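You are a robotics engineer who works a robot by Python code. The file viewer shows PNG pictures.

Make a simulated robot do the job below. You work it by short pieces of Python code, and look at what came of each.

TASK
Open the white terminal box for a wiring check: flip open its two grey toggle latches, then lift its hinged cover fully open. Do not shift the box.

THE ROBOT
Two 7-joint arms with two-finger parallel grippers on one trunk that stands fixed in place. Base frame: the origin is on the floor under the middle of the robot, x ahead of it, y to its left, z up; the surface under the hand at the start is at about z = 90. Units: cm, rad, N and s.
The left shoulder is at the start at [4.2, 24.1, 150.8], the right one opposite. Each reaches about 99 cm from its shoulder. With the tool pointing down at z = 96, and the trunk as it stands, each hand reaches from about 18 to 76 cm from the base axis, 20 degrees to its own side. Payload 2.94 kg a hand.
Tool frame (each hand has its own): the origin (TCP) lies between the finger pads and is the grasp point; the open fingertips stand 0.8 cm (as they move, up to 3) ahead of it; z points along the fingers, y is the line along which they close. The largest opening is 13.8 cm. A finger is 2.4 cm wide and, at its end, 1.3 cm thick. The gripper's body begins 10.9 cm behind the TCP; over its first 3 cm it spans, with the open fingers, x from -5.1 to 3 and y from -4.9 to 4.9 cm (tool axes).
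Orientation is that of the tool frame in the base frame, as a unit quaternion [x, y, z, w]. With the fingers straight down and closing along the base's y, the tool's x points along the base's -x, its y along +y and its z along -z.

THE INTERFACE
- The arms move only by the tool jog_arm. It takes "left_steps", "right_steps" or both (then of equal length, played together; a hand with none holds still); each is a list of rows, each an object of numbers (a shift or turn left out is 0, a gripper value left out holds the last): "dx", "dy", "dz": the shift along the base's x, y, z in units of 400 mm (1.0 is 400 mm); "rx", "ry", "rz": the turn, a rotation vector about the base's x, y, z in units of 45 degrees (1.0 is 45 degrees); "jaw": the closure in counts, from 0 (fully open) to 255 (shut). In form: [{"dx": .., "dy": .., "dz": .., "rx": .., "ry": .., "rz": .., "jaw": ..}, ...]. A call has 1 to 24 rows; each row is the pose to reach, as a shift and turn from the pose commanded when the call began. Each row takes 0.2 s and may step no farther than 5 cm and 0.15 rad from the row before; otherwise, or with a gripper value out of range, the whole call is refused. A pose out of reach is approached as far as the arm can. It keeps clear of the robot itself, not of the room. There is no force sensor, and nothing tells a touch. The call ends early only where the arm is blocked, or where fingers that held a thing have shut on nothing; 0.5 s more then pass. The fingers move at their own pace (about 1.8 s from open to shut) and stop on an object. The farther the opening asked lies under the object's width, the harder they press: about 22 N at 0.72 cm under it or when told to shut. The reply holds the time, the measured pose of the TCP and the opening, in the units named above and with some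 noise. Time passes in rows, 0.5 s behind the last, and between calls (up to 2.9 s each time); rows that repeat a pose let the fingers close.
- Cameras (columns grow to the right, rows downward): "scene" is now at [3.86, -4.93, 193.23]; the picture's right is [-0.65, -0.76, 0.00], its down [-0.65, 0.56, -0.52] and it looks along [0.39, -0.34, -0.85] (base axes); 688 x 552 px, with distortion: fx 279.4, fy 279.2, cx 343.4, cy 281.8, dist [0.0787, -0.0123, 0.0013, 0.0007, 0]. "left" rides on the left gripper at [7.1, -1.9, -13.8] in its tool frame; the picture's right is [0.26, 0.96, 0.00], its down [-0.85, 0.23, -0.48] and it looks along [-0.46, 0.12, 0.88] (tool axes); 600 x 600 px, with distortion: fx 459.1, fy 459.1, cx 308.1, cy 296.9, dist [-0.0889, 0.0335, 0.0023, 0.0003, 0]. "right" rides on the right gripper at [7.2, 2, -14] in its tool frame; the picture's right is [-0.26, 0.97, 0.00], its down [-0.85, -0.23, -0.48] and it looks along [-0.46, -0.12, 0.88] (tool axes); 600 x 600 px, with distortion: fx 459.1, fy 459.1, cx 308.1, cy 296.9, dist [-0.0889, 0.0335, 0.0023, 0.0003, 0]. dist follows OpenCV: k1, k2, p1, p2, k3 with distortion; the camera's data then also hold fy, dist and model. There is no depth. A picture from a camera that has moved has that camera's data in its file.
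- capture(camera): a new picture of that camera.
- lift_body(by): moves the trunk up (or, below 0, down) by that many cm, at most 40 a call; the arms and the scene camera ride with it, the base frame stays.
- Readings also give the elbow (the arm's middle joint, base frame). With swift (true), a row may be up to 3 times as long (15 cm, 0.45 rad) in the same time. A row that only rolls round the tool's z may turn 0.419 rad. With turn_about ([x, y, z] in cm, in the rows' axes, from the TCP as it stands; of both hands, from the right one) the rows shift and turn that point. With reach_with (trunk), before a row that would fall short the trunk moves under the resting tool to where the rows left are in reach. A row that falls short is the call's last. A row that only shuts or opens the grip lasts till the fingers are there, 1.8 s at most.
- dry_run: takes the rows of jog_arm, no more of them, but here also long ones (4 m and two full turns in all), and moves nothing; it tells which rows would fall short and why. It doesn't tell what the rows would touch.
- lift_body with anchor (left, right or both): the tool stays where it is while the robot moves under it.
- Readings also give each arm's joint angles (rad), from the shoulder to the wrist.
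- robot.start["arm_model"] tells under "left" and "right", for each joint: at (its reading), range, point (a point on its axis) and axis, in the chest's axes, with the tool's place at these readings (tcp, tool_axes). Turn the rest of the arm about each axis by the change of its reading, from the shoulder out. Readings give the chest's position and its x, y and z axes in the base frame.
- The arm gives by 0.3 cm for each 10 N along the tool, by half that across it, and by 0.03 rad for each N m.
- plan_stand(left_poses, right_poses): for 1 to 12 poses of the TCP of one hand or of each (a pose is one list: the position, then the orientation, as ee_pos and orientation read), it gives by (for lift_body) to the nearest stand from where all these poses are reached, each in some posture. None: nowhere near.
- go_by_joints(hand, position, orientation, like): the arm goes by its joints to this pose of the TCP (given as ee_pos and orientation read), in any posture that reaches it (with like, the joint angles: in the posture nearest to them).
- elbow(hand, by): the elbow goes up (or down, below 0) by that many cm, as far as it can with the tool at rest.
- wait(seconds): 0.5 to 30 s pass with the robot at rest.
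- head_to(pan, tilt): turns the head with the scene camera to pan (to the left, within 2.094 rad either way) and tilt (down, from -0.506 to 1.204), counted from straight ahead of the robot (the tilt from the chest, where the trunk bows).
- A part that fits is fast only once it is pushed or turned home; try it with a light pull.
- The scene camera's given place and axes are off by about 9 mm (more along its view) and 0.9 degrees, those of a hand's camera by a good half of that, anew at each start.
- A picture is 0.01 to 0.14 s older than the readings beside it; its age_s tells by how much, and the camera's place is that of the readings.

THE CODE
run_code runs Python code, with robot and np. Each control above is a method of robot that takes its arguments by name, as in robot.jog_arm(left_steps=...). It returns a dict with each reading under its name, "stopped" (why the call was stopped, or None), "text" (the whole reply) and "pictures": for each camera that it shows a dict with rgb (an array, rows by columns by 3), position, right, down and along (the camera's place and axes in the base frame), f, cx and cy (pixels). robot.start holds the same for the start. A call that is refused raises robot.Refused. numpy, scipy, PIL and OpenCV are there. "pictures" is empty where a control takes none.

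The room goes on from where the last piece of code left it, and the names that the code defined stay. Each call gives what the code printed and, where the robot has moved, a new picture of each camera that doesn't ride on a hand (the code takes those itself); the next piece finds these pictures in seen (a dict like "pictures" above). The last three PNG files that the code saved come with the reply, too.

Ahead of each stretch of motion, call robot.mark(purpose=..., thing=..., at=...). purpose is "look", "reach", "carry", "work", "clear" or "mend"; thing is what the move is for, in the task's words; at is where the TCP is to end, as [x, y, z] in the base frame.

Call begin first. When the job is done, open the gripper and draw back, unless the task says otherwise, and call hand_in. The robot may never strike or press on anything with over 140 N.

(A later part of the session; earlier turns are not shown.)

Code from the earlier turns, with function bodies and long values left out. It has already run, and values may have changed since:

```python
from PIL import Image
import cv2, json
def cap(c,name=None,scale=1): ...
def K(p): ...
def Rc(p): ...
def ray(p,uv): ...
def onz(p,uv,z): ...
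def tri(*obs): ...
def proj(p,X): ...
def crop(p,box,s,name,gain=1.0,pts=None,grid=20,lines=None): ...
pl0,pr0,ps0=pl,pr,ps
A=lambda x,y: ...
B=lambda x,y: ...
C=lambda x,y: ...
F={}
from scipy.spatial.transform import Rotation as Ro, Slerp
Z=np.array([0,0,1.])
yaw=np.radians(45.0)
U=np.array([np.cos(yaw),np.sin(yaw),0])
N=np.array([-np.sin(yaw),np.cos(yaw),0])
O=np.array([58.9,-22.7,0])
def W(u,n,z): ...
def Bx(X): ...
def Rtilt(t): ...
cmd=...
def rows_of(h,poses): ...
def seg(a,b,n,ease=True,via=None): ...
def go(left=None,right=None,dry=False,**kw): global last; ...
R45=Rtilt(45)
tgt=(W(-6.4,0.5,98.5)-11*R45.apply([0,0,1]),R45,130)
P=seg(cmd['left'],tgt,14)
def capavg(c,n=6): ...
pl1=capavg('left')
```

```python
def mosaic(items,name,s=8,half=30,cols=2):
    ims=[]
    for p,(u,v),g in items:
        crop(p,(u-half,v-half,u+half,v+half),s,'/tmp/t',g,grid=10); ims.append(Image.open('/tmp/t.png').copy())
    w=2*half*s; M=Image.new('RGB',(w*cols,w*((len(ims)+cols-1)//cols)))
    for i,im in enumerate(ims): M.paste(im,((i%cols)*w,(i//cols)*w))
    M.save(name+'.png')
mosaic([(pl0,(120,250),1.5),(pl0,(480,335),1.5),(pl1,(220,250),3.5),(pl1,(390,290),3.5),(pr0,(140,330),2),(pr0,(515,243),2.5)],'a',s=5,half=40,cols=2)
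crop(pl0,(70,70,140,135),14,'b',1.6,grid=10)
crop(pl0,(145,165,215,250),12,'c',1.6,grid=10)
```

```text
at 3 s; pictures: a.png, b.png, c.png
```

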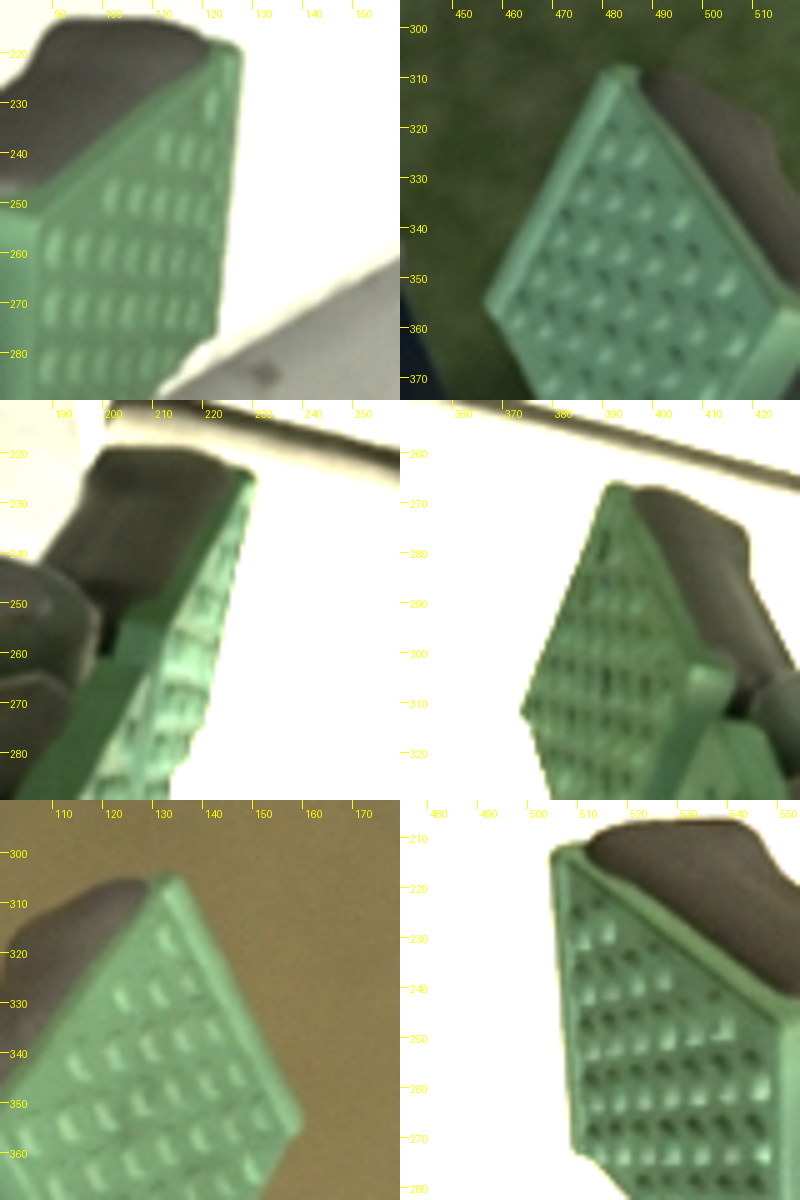

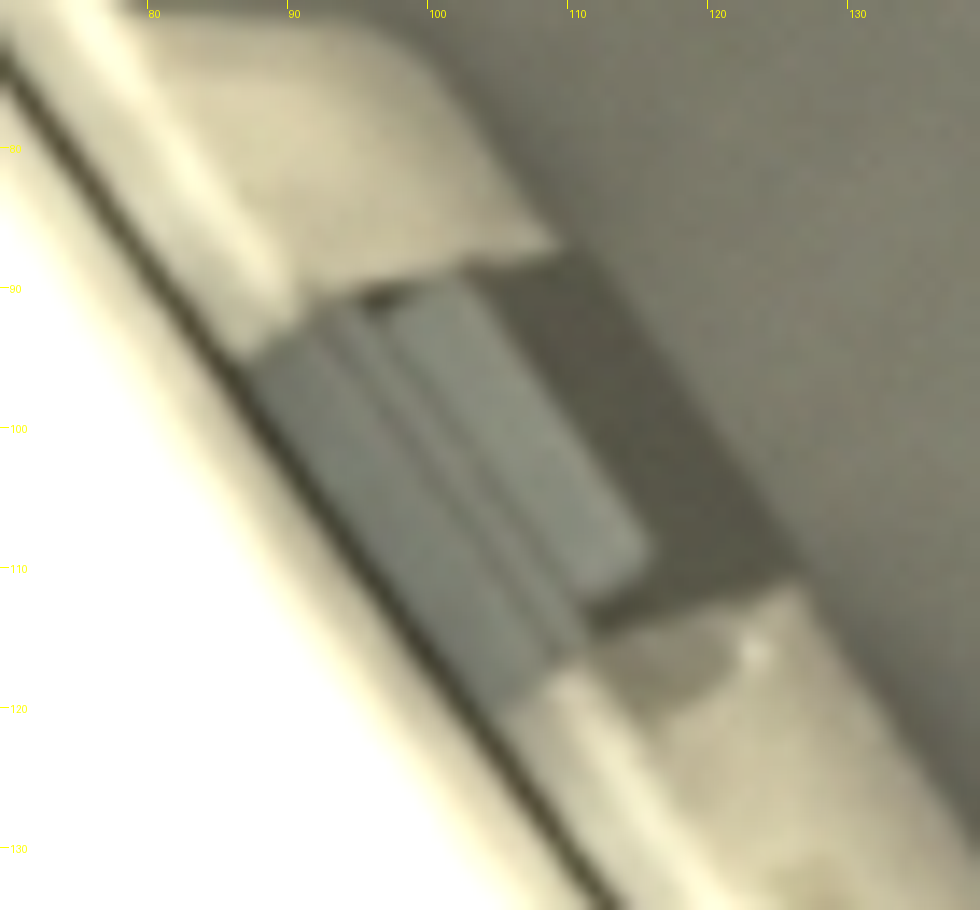

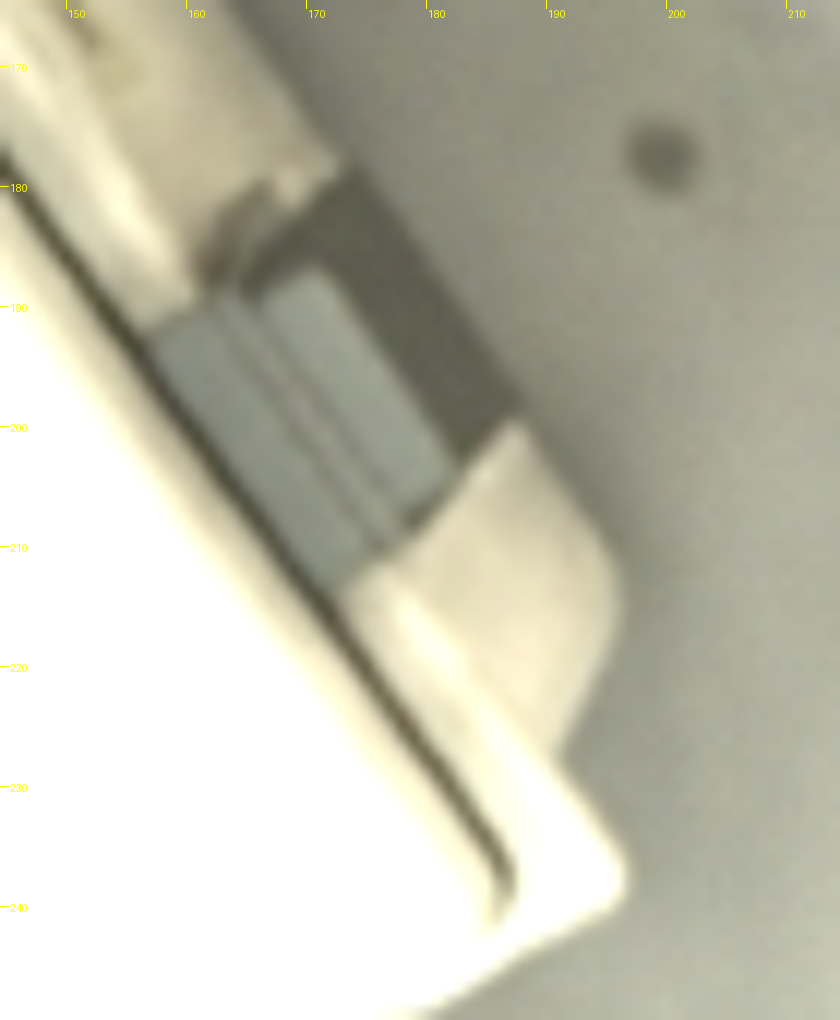

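```python
from scipy.optimize import least_squares
def corr(p,e):
    q=dict(p); R=Rc(p); u_,_,v_=np.linalg.svd(R); R=u_@v_
    q['position']=p['position']+R@e[:3]; R2=R@Ro.from_rotvec(e[3:]).as_matrix()
    q['right'],q['down'],q['along']=R2.T; return q
a1=lambda x,y:(180+x/6-.5,120+y/6-.5); b1=lambda x,y:(440+x/6-.5,180+y/6-.5)
b0=lambda x,y:(70+x/14-.5,70+y/14-.5); c0=lambda x,y:(145+x/12-.5,165+y/12-.5)
h2=lambda x,y:(x/2-.5,y/2-.5); h15=lambda x,y:(x/1.5-.5,y/1.5-.5)
par=dict(ox=58.9,oy=-22.7,yaw=np.radians(45),hw=12.2,zf=99,lu=6.4,lw=1.55,tw=1.24,nt=1.6,zt=99.5,np_=0.6,zb=94,ztop=101,du=-3.9,dn=-11.5,su=6.8,sn=2.2,z0=90,D=23.5,
         s2u=-20,s2n=-15,s3u=-20,s3n=-20,tip0=0.8,tip1=2.3,fw=1.15,gap=0.0,lbu=3.4,lbn=-4.1,lbn2=-6)
names=list(par)
def bw(P,u,n,z):
    c,s=np.cos(P['yaw']),np.sin(P['yaw']); return np.array([P['ox']+u*c-n*s,P['oy']+u*s+n*c,z])
views={'l0':(pl0,'l'),'l1':(pl1,'l'),'r0':(pr0,'r')}
tool={'l0':(np.array(robot.start['left_ee_pos']),Ro.from_quat(robot.start['left_orientation'])),'r0':(np.array(robot.start['right_ee_pos']),Ro.from_quat(robot.start['right_orientation'])),'l1':(np.array(last['left_ee_pos']),Ro.from_quat(last['left_orientation']))}
T=lambda v,x:tool[v][0]+tool[v][1].apply(x)
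obs=[
(lambda P:bw(P,-P['hw'],0,P['zf']),{'l0':A(139,88),'r0':B(460,66),'l1':a1(92,452)}),
(lambda P:bw(P,P['hw'],0,P['zf']),{'l0':c0(622,895),'l1':b1(806,700)}),
(lambda P:bw(P,-P['hw'],-P['D'],P['zf']),{'r0':B(52,667)}),
(lambda P:bw(P,-P['lu']-P['tw'],P['nt'],P['zt']),{'l0':b0(462,268),'r0':B(611,105),'l1':a1(560,558)}),
(lambda P:bw(P,-P['lu']+P['tw'],P['nt'],P['zt']),{'l0':b0(660,553),'r0':B(668,147),'l1':a1(829,629)}),
(lambda P:bw(P,P['lu']-P['tw'],P['nt'],P['zt']),{'l0':c0(318,262),'r0':B(901,318),'l1':b1(293,546)}),
(lambda P:bw(P,P['lu']+P['tw'],P['nt'],P['zt']),{'l0':c0(462,472),'r0':B(955,358),'l1':b1(511,605)}),
(lambda P:bw(P,-P['lu']-P['lw'],P['np_'],P['zb']),{'l0':b0(580,247),'l1':a1(630,152)}),
(lambda P:bw(P,-P['lu']+P['lw'],P['np_'],P['zb']),{'l0':b0(805,572),'l1':a1(929,233)}),
(lambda P:bw(P,P['lu']-P['lw'],P['np_'],P['zb']),{'l0':c0(352,160),'l1':b1(250,132)}),
(lambda P:bw(P,P['lu']+P['lw'],P['np_'],P['zb']),{'l0':c0(523,405),'l1':b1(503,207)}),
(lambda P:bw(P,-P['lu']-P['lw'],P['np_'],P['zt']),{'l0':b0(345,295),'l1':a1(522,590)}),
(lambda P:bw(P,-P['lu']+P['lw'],P['np_'],P['zt']),{'l0':b0(592,640),'l1':a1(838,672)}),
(lambda P:bw(P,P['du'],P['dn'],P['ztop']),{'l0':h15(52.5,270.5),'r0':B(456,523),'l1':h2(592,619)}),
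(lambda P:bw(P,P['su'],P['sn'],P['z0']),{'l0':c0(662,157),'r0':B(813,276),'l1':h2(1049,280)}),
(lambda P:bw(P,-P['lbu'],P['lbn'],P['ztop']),{'l0':A(214,557),'r0':B(612,344)}),
(lambda P:bw(P,-P['lbu'],P['lbn2'],P['ztop']),{'l0':A(157,599),'r0':B(576,397)}),
(lambda P:bw(P,P['lbu'],P['lbn'],P['ztop']),{'l0':A(406,810),'r0':B(765,444)}),
]
m=lambda c,x,y:(c[0]-40+(x%400)/5-.5,c[1]-40+(y%400)/5-.5)
for v,w,tp,pts in [('l0',6.89,'tip0',[m((120,250),245,46),m((120,250),217,338),m((480,335),608,64),m((480,335),484,303)]),
                   ('l1',3.4,'tip1',[m((220,250),257,474),m((220,250),205,722),m((390,290),606,480),m((390,290),520,713)]),
                   ('r0',6.89,'tip0',[m((140,330),180,872),m((140,330),305,1122),m((515,243),550,848),m((515,243),572,1153)])]:
    for (sx,sy),uv in zip([(1,-1),(-1,-1),(1,1),(-1,1)],pts):
        obs.append((lambda P,v=v,w=w,tp=tp,sx=sx,sy=sy:T(v,[sx*P['fw'],sy*(w+P['gap']),P[tp]]),{v:uv}))
def res(x,show=False):
    P=dict(zip(names,x[12:])); E={'l':x[:6],'r':x[6:12]}
    V={k:corr(p,E[c]) for k,(p,c) in views.items()}; r=[]
    for i,(f,o) in enumerate(obs):
        for k,uv in o.items():
            d=proj(V[k],f(P))[0]-uv; r+=list(d/0.6)
            if show and np.abs(d).max()>1: print(i,k,d)
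    sg=np.array([.3,.3,.4,.006,.006,.006]); r+=list(x[:6]/sg)+list(x[6:12]/sg)+[(P['tip0']-.8)/.1,P['gap']/.08]
    return np.array(r)
def fit():
    global PP,EE,names
    names=list(par)
    s=least_squares(res,np.r_[np.zeros(12),[par[k] for k in names]],loss='soft_l1',x_scale='jac'); res(s.x,True)
    sd=np.sqrt(np.diag(np.linalg.pinv(s.jac.T@s.jac)))
    PP=dict(zip(names,s.x[12:])); EE={'left':s.x[:6],'right':s.x[6:12]}
    print({k:(round(float(v),3),round(float(e),2)) for (k,v),e in zip(PP.items(),sd[12:])}); print(np.round(s.x[:12],4).tolist())
fit()
```

```text
16 r0 [-0.45 -1.21]
17 r0 [0.1  1.22]
18 l0 [1.95 0.35]
19 l0 [ 1.92 -0.61]
21 l0 [1.06 0.04]
22 l1 [-2.07 -0.4 ]
23 l1 [-2.08  1.66]
24 l1 [-1.06 -0.78]
25 l1 [-2.35  0.06]
code8:57: RuntimeWarning: invalid value encountered in sqrt
  sd=np.sqrt(np.diag(np.linalg.pinv(s.jac.T@s.jac)))
{'ox': (58.515, 0.1), 'oy': (-23.113, 0.1), 'yaw': (0.785, 0.0), 'hw': (12.361, 0.04), 'zf': (99.113, 0.07), 'lu': (6.478, 0.02), 'lw': (1.555, 0.02), 'tw': (1.254, 0.02), 'nt': (1.478, 0.05), 'zt': (99.688, 0.06), 'np_': (0.568, 0.06), 'zb': (94.65, 0.07), 'ztop': (101.091, 0.07), 'du': (-4.0, 0.05), 'dn': (-11.747, 0.08), 'su': (6.928, 0.07), 'sn': (2.02, 0.09), 'z0': (90.088, 0.12), 'D': (23.628, 0.11), 's2u': (-180.669, 0.0), 's2n': (-401.521, 0.0), 's3u': (-67.339, nan), 's3n': (570.736, 0.0), 'tip0': (0.807, 0.09), 'tip1': (2.586, 0.11), 'fw': (1.194, 0.01), 'gap': (0.017, 0.05), 'lbu': (3.447, 0.04), 'lbn': (-4.336, 0.07), 'lbn2': (-6.226, 0.09)}
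[0.1005, -0.1794, -1.3833, -0.0002, 0.0003, -0.0033, -0.239, 0.116, -0.5007, -0.0006, -0.0065, 0.0009]
at 3 s; pictures: none, as the robot has not moved
```

```python
def capavg(c,n=6):
    rs=[robot.capture(camera=c) for i in range(n)]; ps=[r['pictures'][c] for r in rs]
    p=dict(ps[0]); p['rgb']=np.mean([q['rgb'].astype(float) for q in ps],0)
    for k in('position','right','down','along'): p[k]=np.mean([q[k] for q in ps],0)
    p['rs']=rs
    return p
pl1b=capavg('left',10); pr0b=capavg('right',10)
print(pl1b['rs'][0].keys())
CT={}
for h,p in(('left',pl1b),('right',pr0b)):
    L=[];Rs=[]
    for r in p['rs']:
        q=r['pictures'][h]
        if h+'_ee_pos' in r:
            R=Ro.from_quat(r[h+'_orientation']); L.append(R.inv().apply(q['position']-r[h+'_ee_pos'])); Rs.append(R.inv()*Ro.from_matrix(Rc(q)))
        print(q['position'],r.get(h+'_ee_pos'))
    if L: CT[h]=(np.mean(L,0),Ro.concatenate(Rs).mean()); print(np.mean(L,0),np.std(L,0))
```

```text
dict_keys(['stopped', 'text', 'taken', 'pictures'])
[ 36.74 -12.35 110.83] None
[ 36.74 -12.35 110.83] None
[ 36.74 -12.35 110.83] None
[ 36.74 -12.35 110.83] None
[ 36.74 -12.35 110.83] None
[ 36.74 -12.35 110.83] None
[ 36.74 -12.35 110.83] None
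[ 36.74 -12.35 110.83] None
[ 36.74 -12.35 110.83] None
[ 36.74 -12.35 110.83] None
[ 40.1  -50.38 160.13] None
[ 40.1  -50.38 160.13] None
[ 40.1  -50.38 160.13] None
[ 40.1  -50.38 160.13] None
[ 40.1  -50.38 160.13] None
[ 40.1  -50.38 160.13] None
[ 40.1  -50.38 160.13] None
[ 40.1  -50.38 160.13] None
[ 40.1  -50.38 160.13] None
[ 40.1  -50.38 160.13] None
at 3 s; pictures: none, as the robot has not moved
```

```python
for h,p in(('left',pl1b),('right',pr0b)):
    R=Ro.from_quat(last[h+'_orientation']); CT[h]=(R.inv().apply(p['position']-last[h+'_ee_pos']),R.inv()*Ro.from_matrix(Rc(p)))
    print(h,CT[h][0],np.round(CT[h][1].as_matrix().T,3).tolist())
for v,p in(('l0',pl0),('r0',pr0)): print(tool[v][1].inv().apply(p['position']-tool[v][0]))
def onplane(p,uv,ax,val):
    o,d=ray(p,uv); a=[U,N,Z][ax]; t=(val-(o-O)@a)/(d@a); return Bx(o+t*d)
O=np.array([PP['ox'],PP['oy'],0])
c1=corr(pl1,EE['left']); c0_=corr(pl0,EE['left']); cr0=corr(pr0,EE['right'])
print('base bottom',onplane(c1,h2(800,277),2,90.05),onplane(c0_,A(540,520),2,90.05))
print('label', Bx(tri((c1,h2(886,396)),(c0_,A(585,655)))[0]))
print('plate thickness', onplane(c1,b1(222,150),0,4.92), onplane(c1,b1(250,132),0,4.92))
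print('hook tip', onplane(c1,b1(160,600),0,4.92),onplane(c1,b1(213,565),0,4.92), onplane(c0_,b0(240,368),2,99.69))
print('tab lower', onplane(c1,b1(293,510),0,5.22))
print('flange lower', onplane(c1,a1(300,450),1,0),onplane(c1,a1(300,503),1,0))
for n in (-0.5,0,0.3,0.6):
    print('lug',n,onplane(c1,b1(175,157),1,n),onplane(c1,b1(172,212),1,n),onplane(c1,b1(213,218),1,n),onplane(c1,a1(585,185),1,n),onplane(c1,a1(572,238),1,n))
print('lug back',onplane(c1,b1(143,243),1,-1.2))
print('cover wall',onplane(c1,a1(400,575),2,99.11),onplane(c0_,b0(120,200),2,99.11))
crop(pl1b,(455,192,495,232),20,'a',1.8,grid=5)
crop(pl1b,(265,138,345,190),14,'b',1.8,grid=5)
```

```text
left [  7.19  -1.83 -13.76] [[0.26, 0.966, 0.0], [-0.848, 0.228, -0.478], [-0.462, 0.124, 0.878]]
right [  7.4    1.96 -13.71] [[-0.261, 0.965, 0.0], [-0.849, -0.229, -0.476], [-0.46, -0.124, 0.879]]
[  7.18  -2.   -13.72]
[  7.4    1.96 -13.71]
base bottom [-0.43 -1.57 90.05] [-0.53 -1.49 90.05]
label [ 2.96 -1.05 94.12]
plate thickness [ 4.92  0.03 94.61] [ 4.92  0.61 94.69]
hook tip [ 4.92 -0.51 99.74] [ 4.92  0.54 99.69] [-8.05 -0.54 99.69]
tab lower [ 5.22  1.49 99.34]
flange lower [-10.44  -0.    98.54] [-10.3   -0.    99.09]
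lug -0.5 [ 4.64 -0.5  94.51] [ 4.66 -0.5  95.2 ] [ 5.15 -0.5  95.13] [-8.43 -0.5  94.47] [-8.42 -0.5  95.13]
lug 0 [ 4.39  0.   94.85] [ 4.41  0.   95.52] [ 4.89  0.   95.45] [-8.42 -0.   94.8 ] [-8.41 -0.   95.45]
lug 0.3 [ 4.24  0.3  95.04] [ 4.26  0.3  95.71] [ 4.74  0.3  95.64] [-8.41  0.3  95.  ] [-8.4   0.3  95.64]
lug 0.6 [ 4.09  0.6  95.24] [ 4.11  0.6  95.9 ] [ 4.58  0.6  95.83] [-8.4  0.6 95.2] [-8.4   0.6  95.83]
lug back [ 4.7  -1.2  95.25]
cover wall [-9.25 -0.98 99.11] [-9.63 -0.79 99.11]
at 3 s; pictures: a.png, b.png
```

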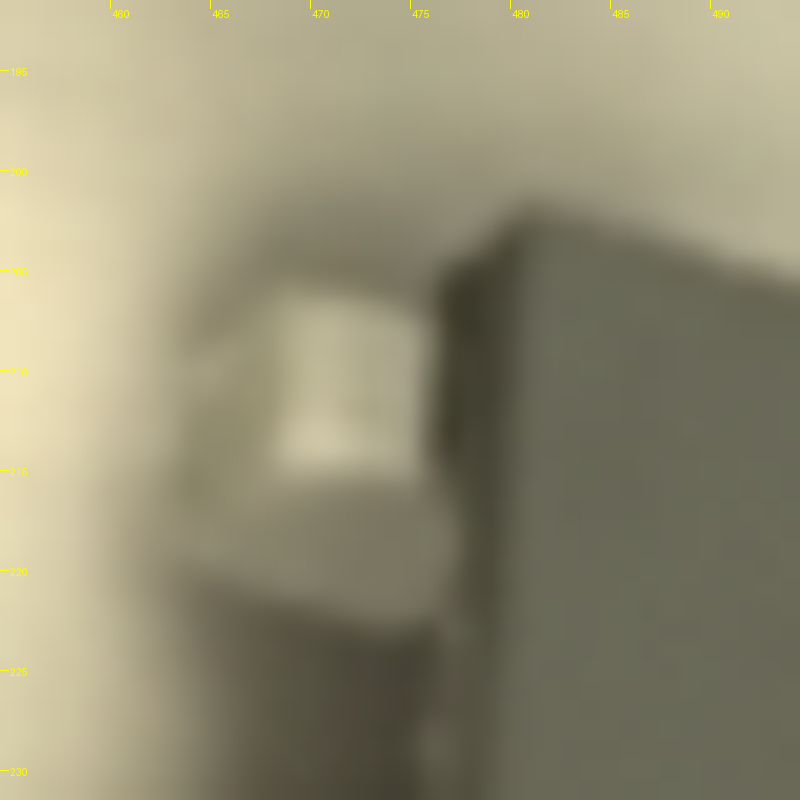

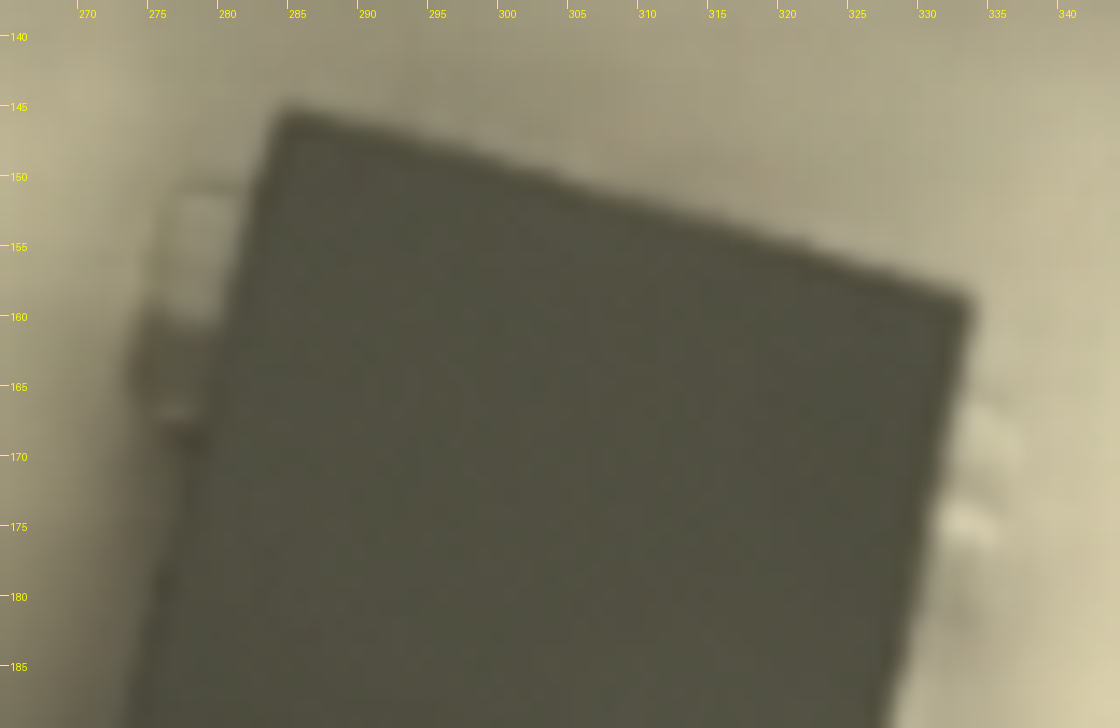

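```python
CT['left']=(np.array([7.13,-1.91,-13.78]),CT['left'][1]); CT['right']=(np.array([7.25,1.96,-13.95]),CT['right'][1])
def toolof(p,h):
    R=Ro.from_matrix(Rc(p))*CT[h][1].inv(); return p['position']-R.apply(CT[h][0]),R
tool={'l0':toolof(pl0,'left'),'l1':toolof(pl1,'left'),'r0':(pr0['position']-toolof(pr0,'right')[1].apply([7.4,1.96,-13.71]),toolof(pr0,'right')[1])}
for k in ('s2u','s2n','s3u','s3n'): par.pop(k,None)
fit()
O=np.array([PP['ox'],PP['oy'],0])
print(Bx(tool['l1'][0]),Bx(last['left_ee_pos']),Bx(cmd['left'][0]))
off={'left':(tool['l1'][0]+np.array(last['left_ee_pos']))/2-cmd['left'][0]}
cmd['left'][0]=cmd['left'][0]+off['left']
zt45=R45.apply([0,0,1])
tipR=W(-PP['lu'],0.35,PP['zf']-0.07)
tgt=(tipR-(2.95+0.3)*zt45,R45,165)
robot.mark(purpose='reach',thing='right grey toggle latch',at=[float(x) for x in tgt[0]])
go(left=seg(cmd['left'],tgt,6))
pl2=capavg('left',4); pr2=capavg('right',4)
def latch_lines(p,uc,ang=0,piv=(0.3,95.15)):
    prof=np.array([(0.05,94.65),(0.58,94.65),(0.58,99.69),(-0.52,99.69),(-0.52,99.3),(0.05,99.3),(0.05,94.65)])
    tab=np.array([(0.58,99.34),(1.48,99.34),(1.48,99.69),(0.58,99.69)])
    a=np.radians(ang); M=np.array([[np.cos(a),np.sin(a)],[-np.sin(a),np.cos(a)]])
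    L=[]
    for pr_,w in((prof,1.555),(tab,1.254)):
        q=(pr_-piv)@M.T+piv
        for s in(-1,1): L.append(proj(p,[W(uc+s*w,n,z) for n,z in q]))
        for n,z in q[1:4]: L.append(proj(p,[W(uc-w,n,z),W(uc+w,n,z)]))
    return L
def flange_lines(p):
    hw=PP['hw'];return [proj(p,[W(u,0,PP['zf']) for u in np.linspace(-hw,hw,12)]),proj(p,[W(-hw,-n,PP['zf']) for n in np.linspace(0,PP['D'],8)]),proj(p,[W(hw,-n,PP['zf']) for n in np.linspace(0,4,3)])]
c=corr(pl2,EE['left'])
crop(pl2,(100,90,460,400),3,'a',1.8,lines=latch_lines(c,-PP['lu'])+flange_lines(c))
crop(pl2,(220,200,400,340),6,'b',2.2,grid=10)
crop(pr2,(460,50,600,200),7,'c',1.5,grid=10)
```

```text
16 r0 [-0.42 -1.25]
17 r0 [0.13 1.16]
23 l1 [-0.01  1.56]
{'ox': (58.512, 0.09), 'oy': (-23.12, 0.09), 'yaw': (0.786, 0.0), 'hw': (12.374, 0.04), 'zf': (98.98, 0.07), 'lu': (6.483, 0.02), 'lw': (1.556, 0.02), 'tw': (1.255, 0.02), 'nt': (1.479, 0.05), 'zt': (99.554, 0.06), 'np_': (0.561, 0.06), 'zb': (94.512, 0.07), 'ztop': (100.975, 0.07), 'du': (-4.001, 0.05), 'dn': (-11.766, 0.08), 'su': (6.936, 0.07), 'sn': (2.004, 0.09), 'z0': (89.933, 0.12), 'D': (23.678, 0.11), 'tip0': (0.806, 0.09), 'tip1': (2.779, 0.11), 'fw': (1.197, 0.01), 'gap': (0.034, 0.03), 'lbu': (3.451, 0.04), 'lbn': (-4.342, 0.07), 'lbn2': (-6.233, 0.09)}
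[0.1053, -0.3452, -1.3689, -0.0019, 0.0008, -0.0044, -0.2147, 0.1233, -0.5403, -0.0005, -0.0079, 0.0003]
[ -5.89   8.23 106.12] [ -5.96   8.2  106.18] [ -5.83   8.3  106.28]
left box [ -6.58   2.87 101.44] err [-0.1   0.22  0.23] rot err [-3.  3.  0.] w 4.88 q [1.388, 0.08, -1.73, 1.302, -2.587, 0.686, -1.799] elb [39.31, 15.66, 139.75]
stopped None t 5.0 chest [0.1, -0.11, 148.21]
at 5 s; pictures: scene, a.png, b.png, c.png
```

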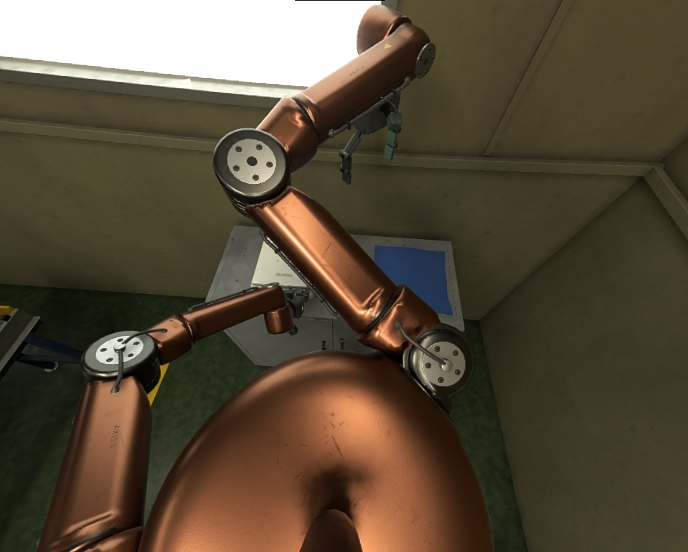

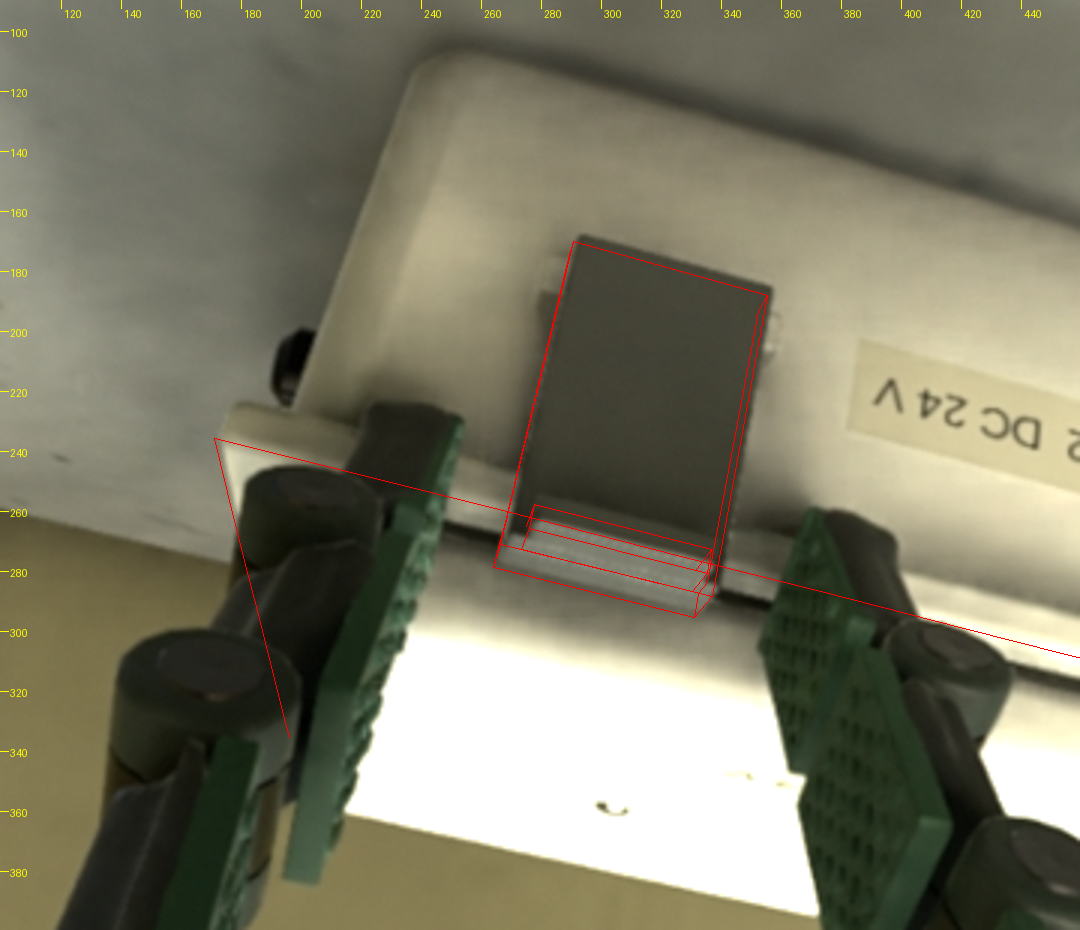

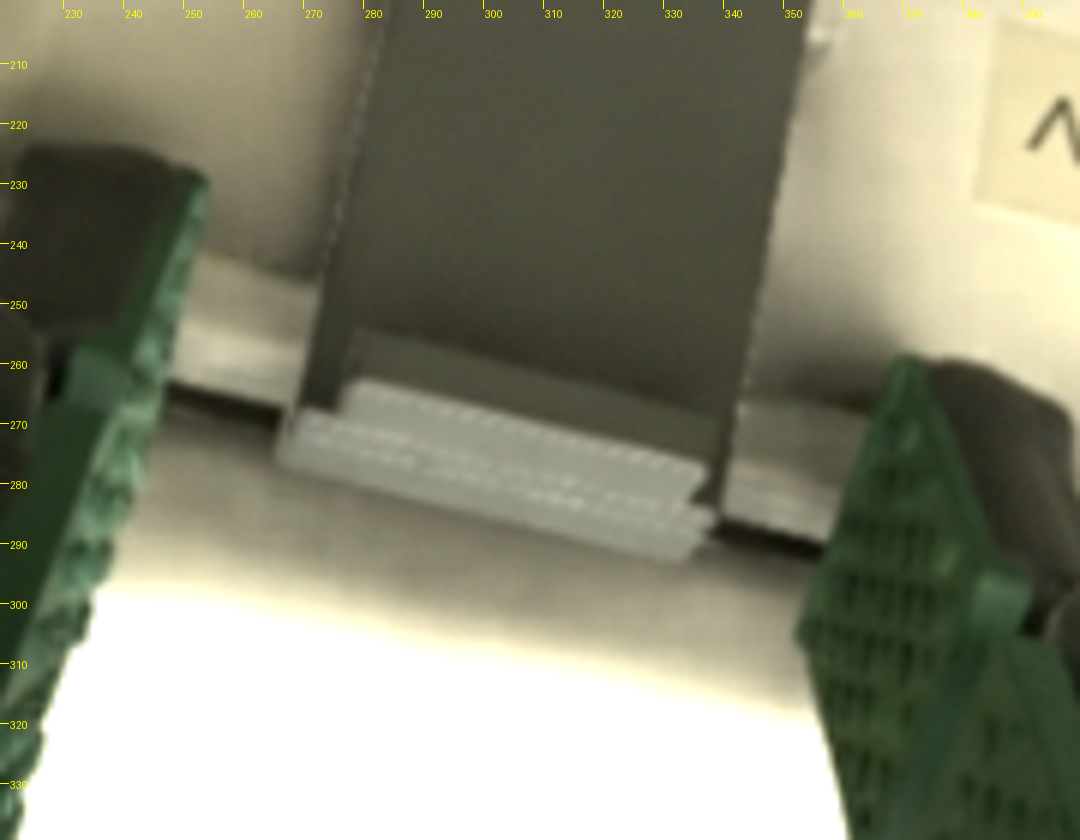

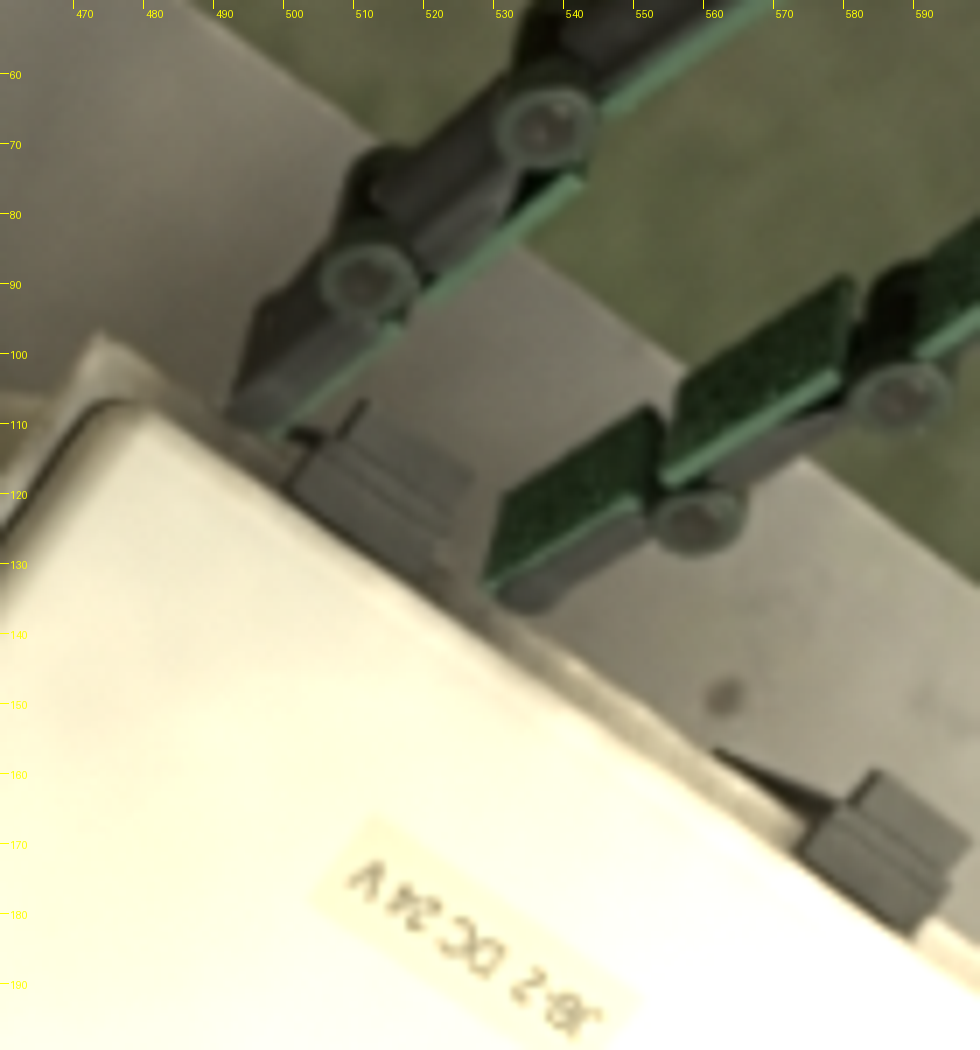

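```python
b2=lambda x,y:(220+x/6-.5,200+y/6-.5); c2=lambda x,y:(460+x/7-.5,50+y/7-.5); a2=lambda x,y:(100+x/3-.5,90+y/3-.5)
cl=corr(pl2,EE['left']); cr=corr(pr0,EE['right'])
print('tool from cam',Bx(toolof(pl2,'left')[0]),'cmd',Bx(cmd['left'][0]))
for nm,ul,ur in [('L tip up',b2(795,638),c2(479,588)),('L tip low',b2(900,352),c2(500,495)),('R tip up',b2(150,470),c2(280,436)),('tabR',b2(352,377),c2(367,400)),('tabL',b2(712,467),c2(476,473))]:
    X,e=tri((cl,ul),(cr,ur)); t=toolof(pl2,'left'); print(nm,Bx(X),e,t[1].inv().apply(X-t[0]))
def boxshift(p,ref=None):
    ref=ref or pr0b
    g=lambda q:cv2.cvtColor(q['rgb'].astype(np.float32),cv2.COLOR_RGB2GRAY)
    out=[]
    for (x0,y0,x1,y1) in [(365,225,415,280),(470,290,530,330),(400,130,450,200),(170,170,230,210)]:
        a=g(ref)[y0:y1,x0:x1];b=g(p)[y0:y1,x0:x1]
        M=np.eye(2,3,dtype=np.float32)
        try: cv2.findTransformECC(a,b,M,cv2.MOTION_TRANSLATION); out.append(np.round(M[:,2],2).tolist())
        except Exception as e: out.append(None)
    print('px shift (3 box patches, mat):',[None if o is None else [round(v,2) for v in o] for o in out])
boxshift(pr2)
```

```text
tool from cam [ -6.45   2.77 101.29] cmd [ -6.48   2.65 101.21]
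L tip up [ -3.96  -0.12 100.07] [0.02, 0.02] [-1.2   2.49  2.89]
L tip low [-3.96  1.56 98.37] [0.02, 0.02] [1.19 2.5  2.91]
R tip up [ -8.86   0.04 100.05] [0.01, 0.01] [-1.06 -2.41  2.81]
tabR [-7.67  1.41 99.5 ] [0.0, 0.0] [ 0.3  -1.22  2.23]
tabL [-5.12  1.48 99.52] [0.01, 0.01] [0.32 1.33 2.16]
px shift (3 box patches, mat): [[0.07, -0.0], [0.13, 0.0], [0.03, 0.04], [0.1, -0.05]]
at 5 s; pictures: none, as the robot has not moved
```

```python
tgt=(cmd['left'][0]+0.5*zt45+0.04*U,R45,None)
robot.mark(purpose='reach',thing='right grey toggle latch',at=[float(x) for x in tgt[0]])
P=seg(cmd['left'],tgt,2,ease=False)+[(tgt[0],R45,210)]
go(left=P)
pl3=capavg('left',4); pr3=capavg('right',4); boxshift(pr3)
print('tool from cam',Bx(toolof(pl3,'left')[0]),'cmd',Bx(cmd['left'][0]))
crop(pl3,(200,150,420,350),5,'b',2.2,grid=10)
crop(pr3,(460,50,600,200),7,'c',1.5,grid=10)
```

```text
left box [ -6.56   2.33 101.01] err [-0.11  0.03  0.16] rot err [-4.  2. -3.] w 3.2 q [1.384, 0.072, -1.733, 1.276, -2.58, 0.667, -1.808] elb [39.19, 15.59, 139.76]
stopped None t 6.4 chest [0.08, -0.11, 148.21]
px shift (3 box patches, mat): [[0.16, 0.12], [0.05, 0.24], [0.16, 0.27], [0.09, 0.03]]
tool from cam [ -6.51   2.49 100.87] cmd [ -6.44   2.29 100.85]
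at 6 s; pictures: scene, b.png, c.png
```

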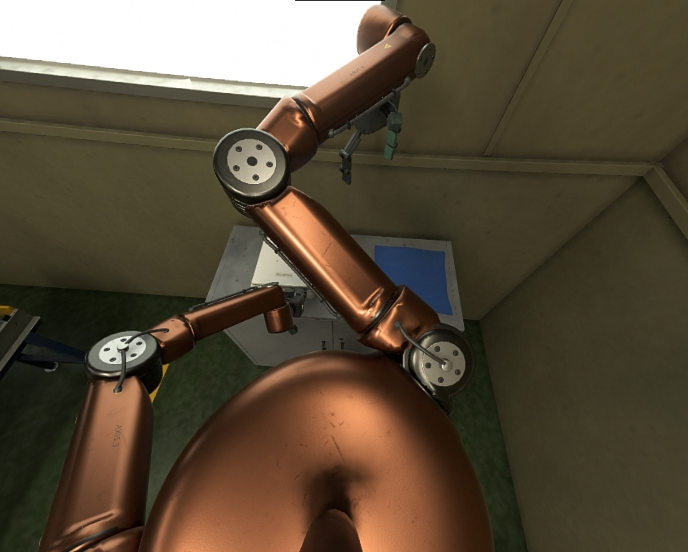

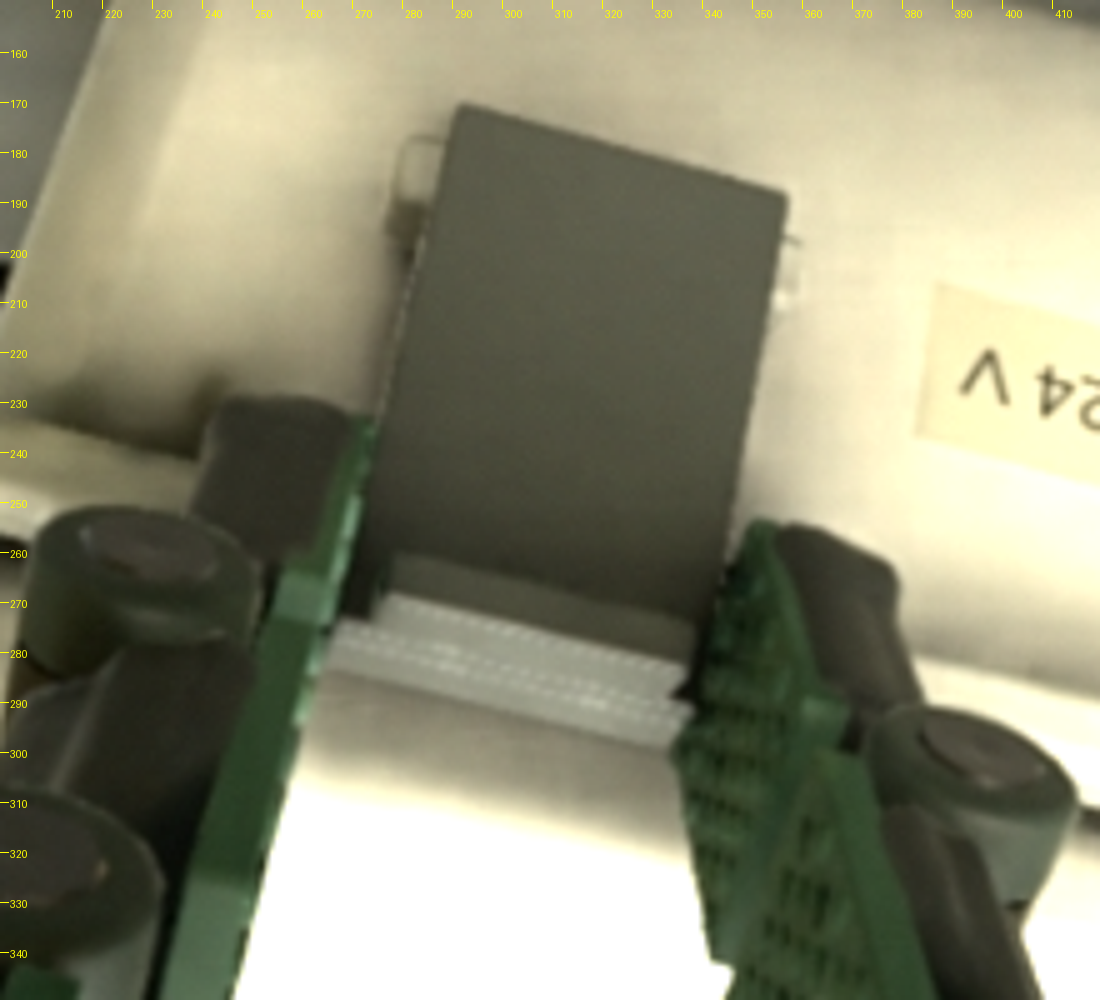

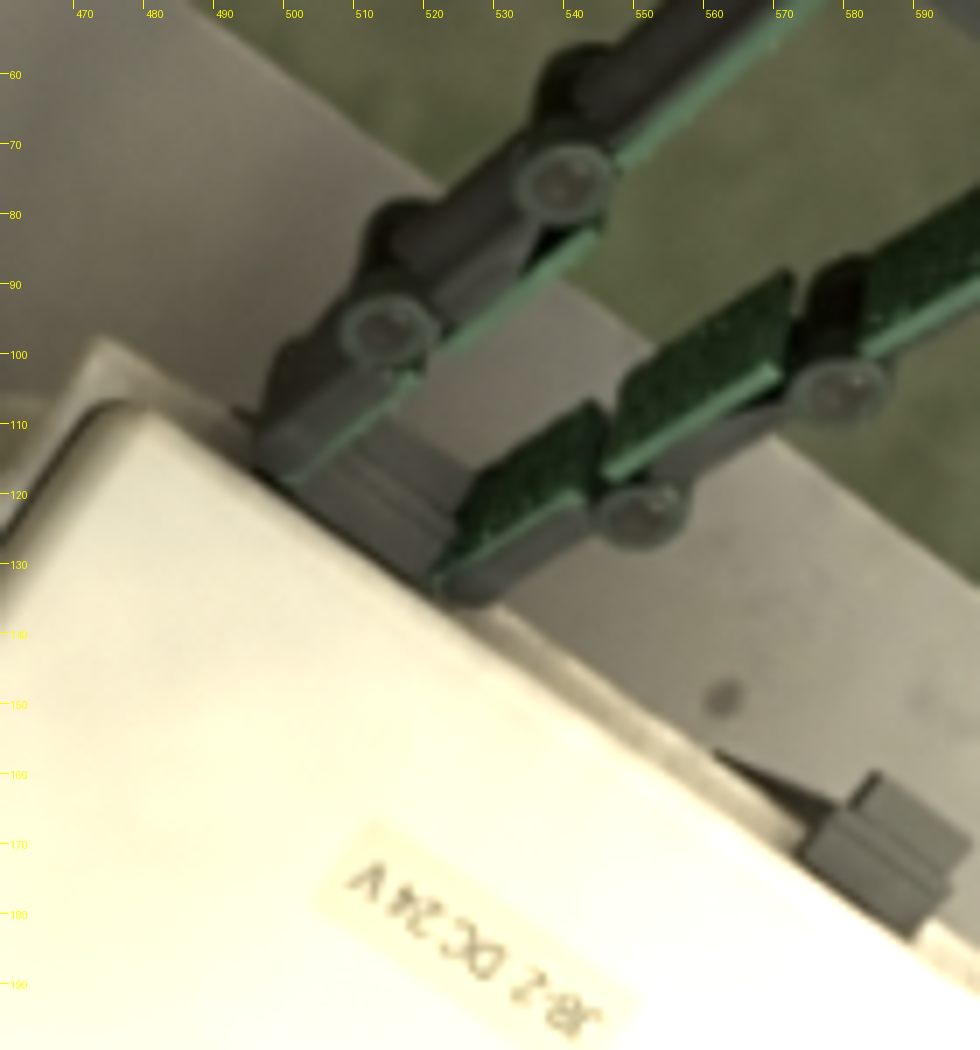

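```python
G0=np.array([0.38,99.3]); PIV=np.array([0.3,95.0])
def arc(ang,piv=None,bias=0.1):
    piv=PIV if piv is None else piv
    a=np.radians(ang); M=np.array([[np.cos(a),np.sin(a)],[-np.sin(a),np.cos(a)]])
    v=M@(G0-piv); v=v*(1-bias/np.linalg.norm(v)); d=v+piv-G0
    return d[0]*N+d[1]*Z
gR=cmd['left'][0].copy()
robot.mark(purpose='work',thing='right grey toggle latch',at=[float(x) for x in gR+arc(80)])
go(left=[(gR+arc(a),R45,None) for a in (3,7,11)])
def chk():
    global plx,prx
    plx=capavg('left',4); prx=capavg('right',4); boxshift(prx)
    print('tool from cam',Bx(toolof(plx,'left')[0]),'cmd',Bx(cmd['left'][0]))
    crop(plx,(180,150,440,400),4,'b',2.2,grid=10)
    crop(prx,(460,50,600,200),7,'c',1.5,grid=10)
chk()
```

```text
left box [ -6.32   3.01 100.98] err [ 0.12 -0.08  0.32] rot err [-12.  -9.  -5.] w 3.2 q [1.37, 0.087, -1.73, 1.314, -2.627, 0.684, -1.782] elb [39.28, 16.29, 139.09]
stopped None t 7.4 chest [0.11, -0.11, 148.22]
px shift (3 box patches, mat): [[1.64, -2.79], [1.4, -1.77], [1.9, -2.48], [-0.05, -0.05]]
tool from cam [ -6.34   3.17 100.87] cmd [ -6.44   3.09 100.66]
at 7 s; pictures: scene, b.png, c.png
```

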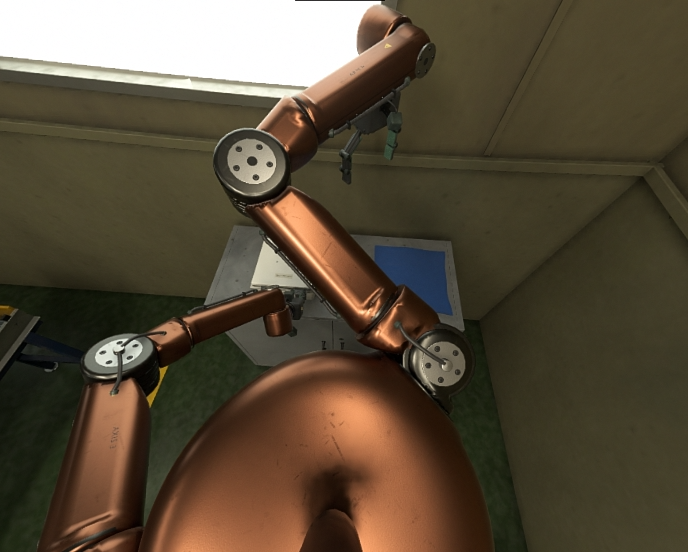

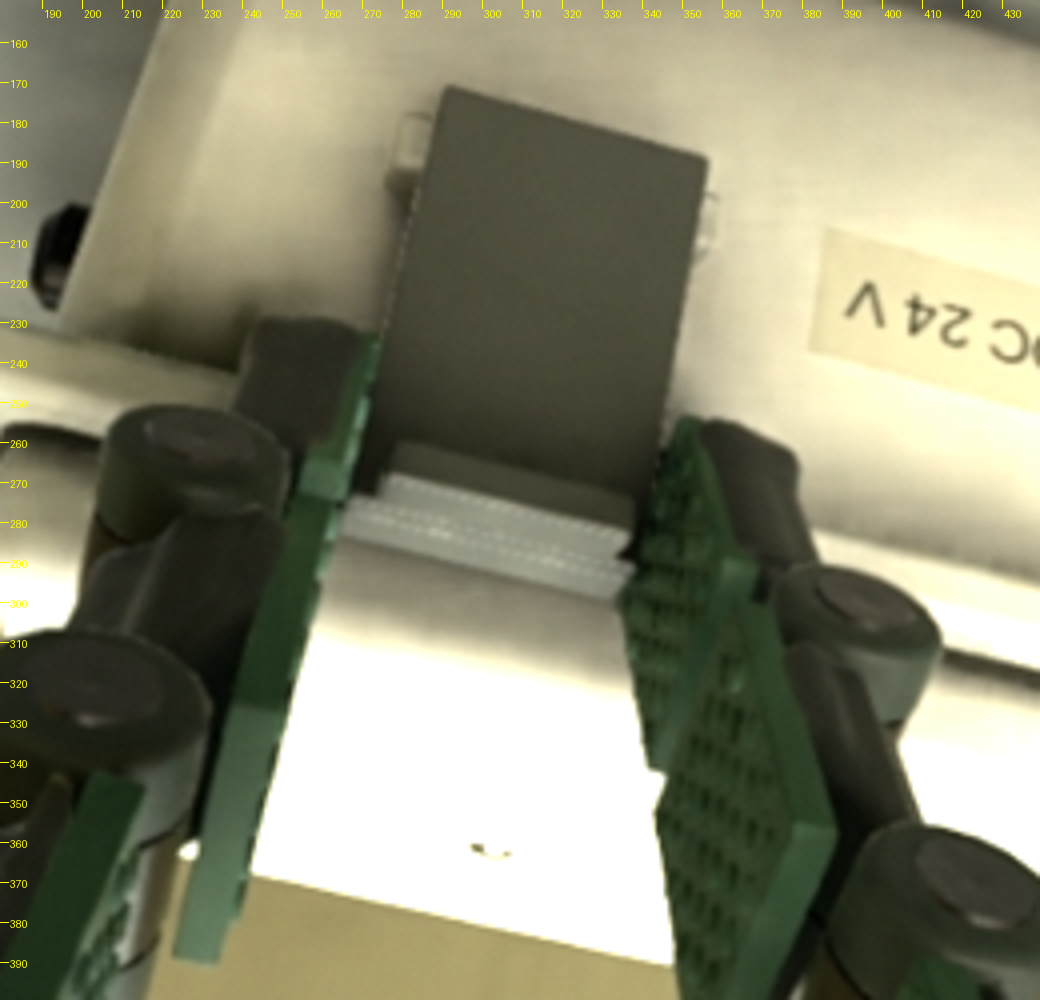

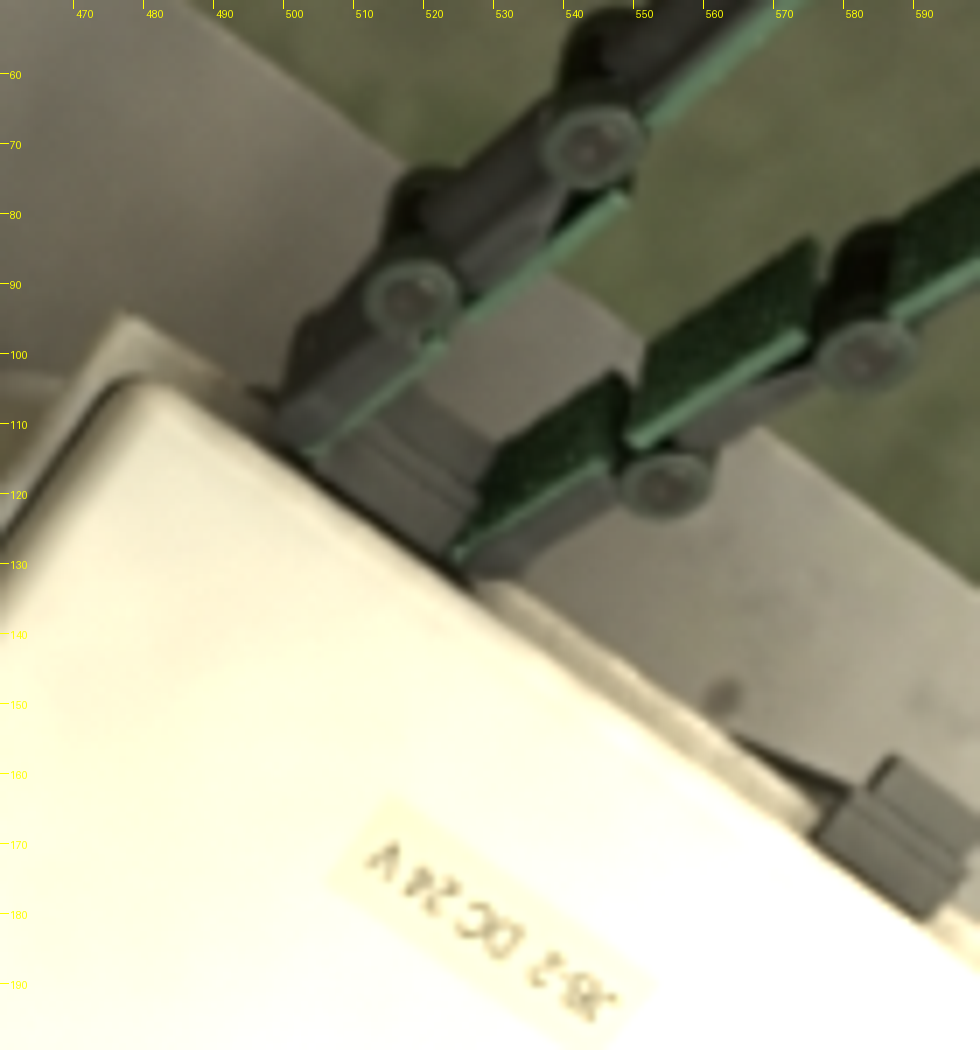

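```python
back=gR-0.08*N-0.08*U
robot.mark(purpose='mend',thing='white terminal box',at=[float(x) for x in back])
go(left=seg(cmd['left'],(back,R45,None),3))
chk()
def Rfork(pitch):
    t=np.radians(pitch); z=-np.cos(t)*N-np.sin(t)*Z; x=-U
    return Ro.from_matrix(np.array([x,np.cross(z,x),z]).T)
hold=W(-1.5,-12,PP['ztop']+2.92)
PR=seg(cmd['right'],(hold+0.8*Z,Rfork(90),172),17,via=hold+20*Z)
PR+=[(hold+d*Z,Rfork(90),172) for d in (0.3,-0.1,-0.5,-0.8)]
go(right=PR,dry=True)
```

```text
left box [ -6.48   2.49 101.  ] err [0.04 0.28 0.15] rot err [0. 1. 3.] w 3.2 q [1.386, 0.068, -1.735, 1.274, -2.576, 0.674, -1.808] elb [39.07, 15.21, 139.72]
stopped None t 8.4 chest [0.07, -0.08, 148.21]
px shift (3 box patches, mat): [[0.34, -0.03], [0.38, -0.13], [0.14, 0.09], [0.1, -0.0]]
tool from cam [ -6.46   2.55 100.95] cmd [ -6.52   2.21 100.85]
every row is in reach
at 8 s; pictures: scene, b.png, c.png
```

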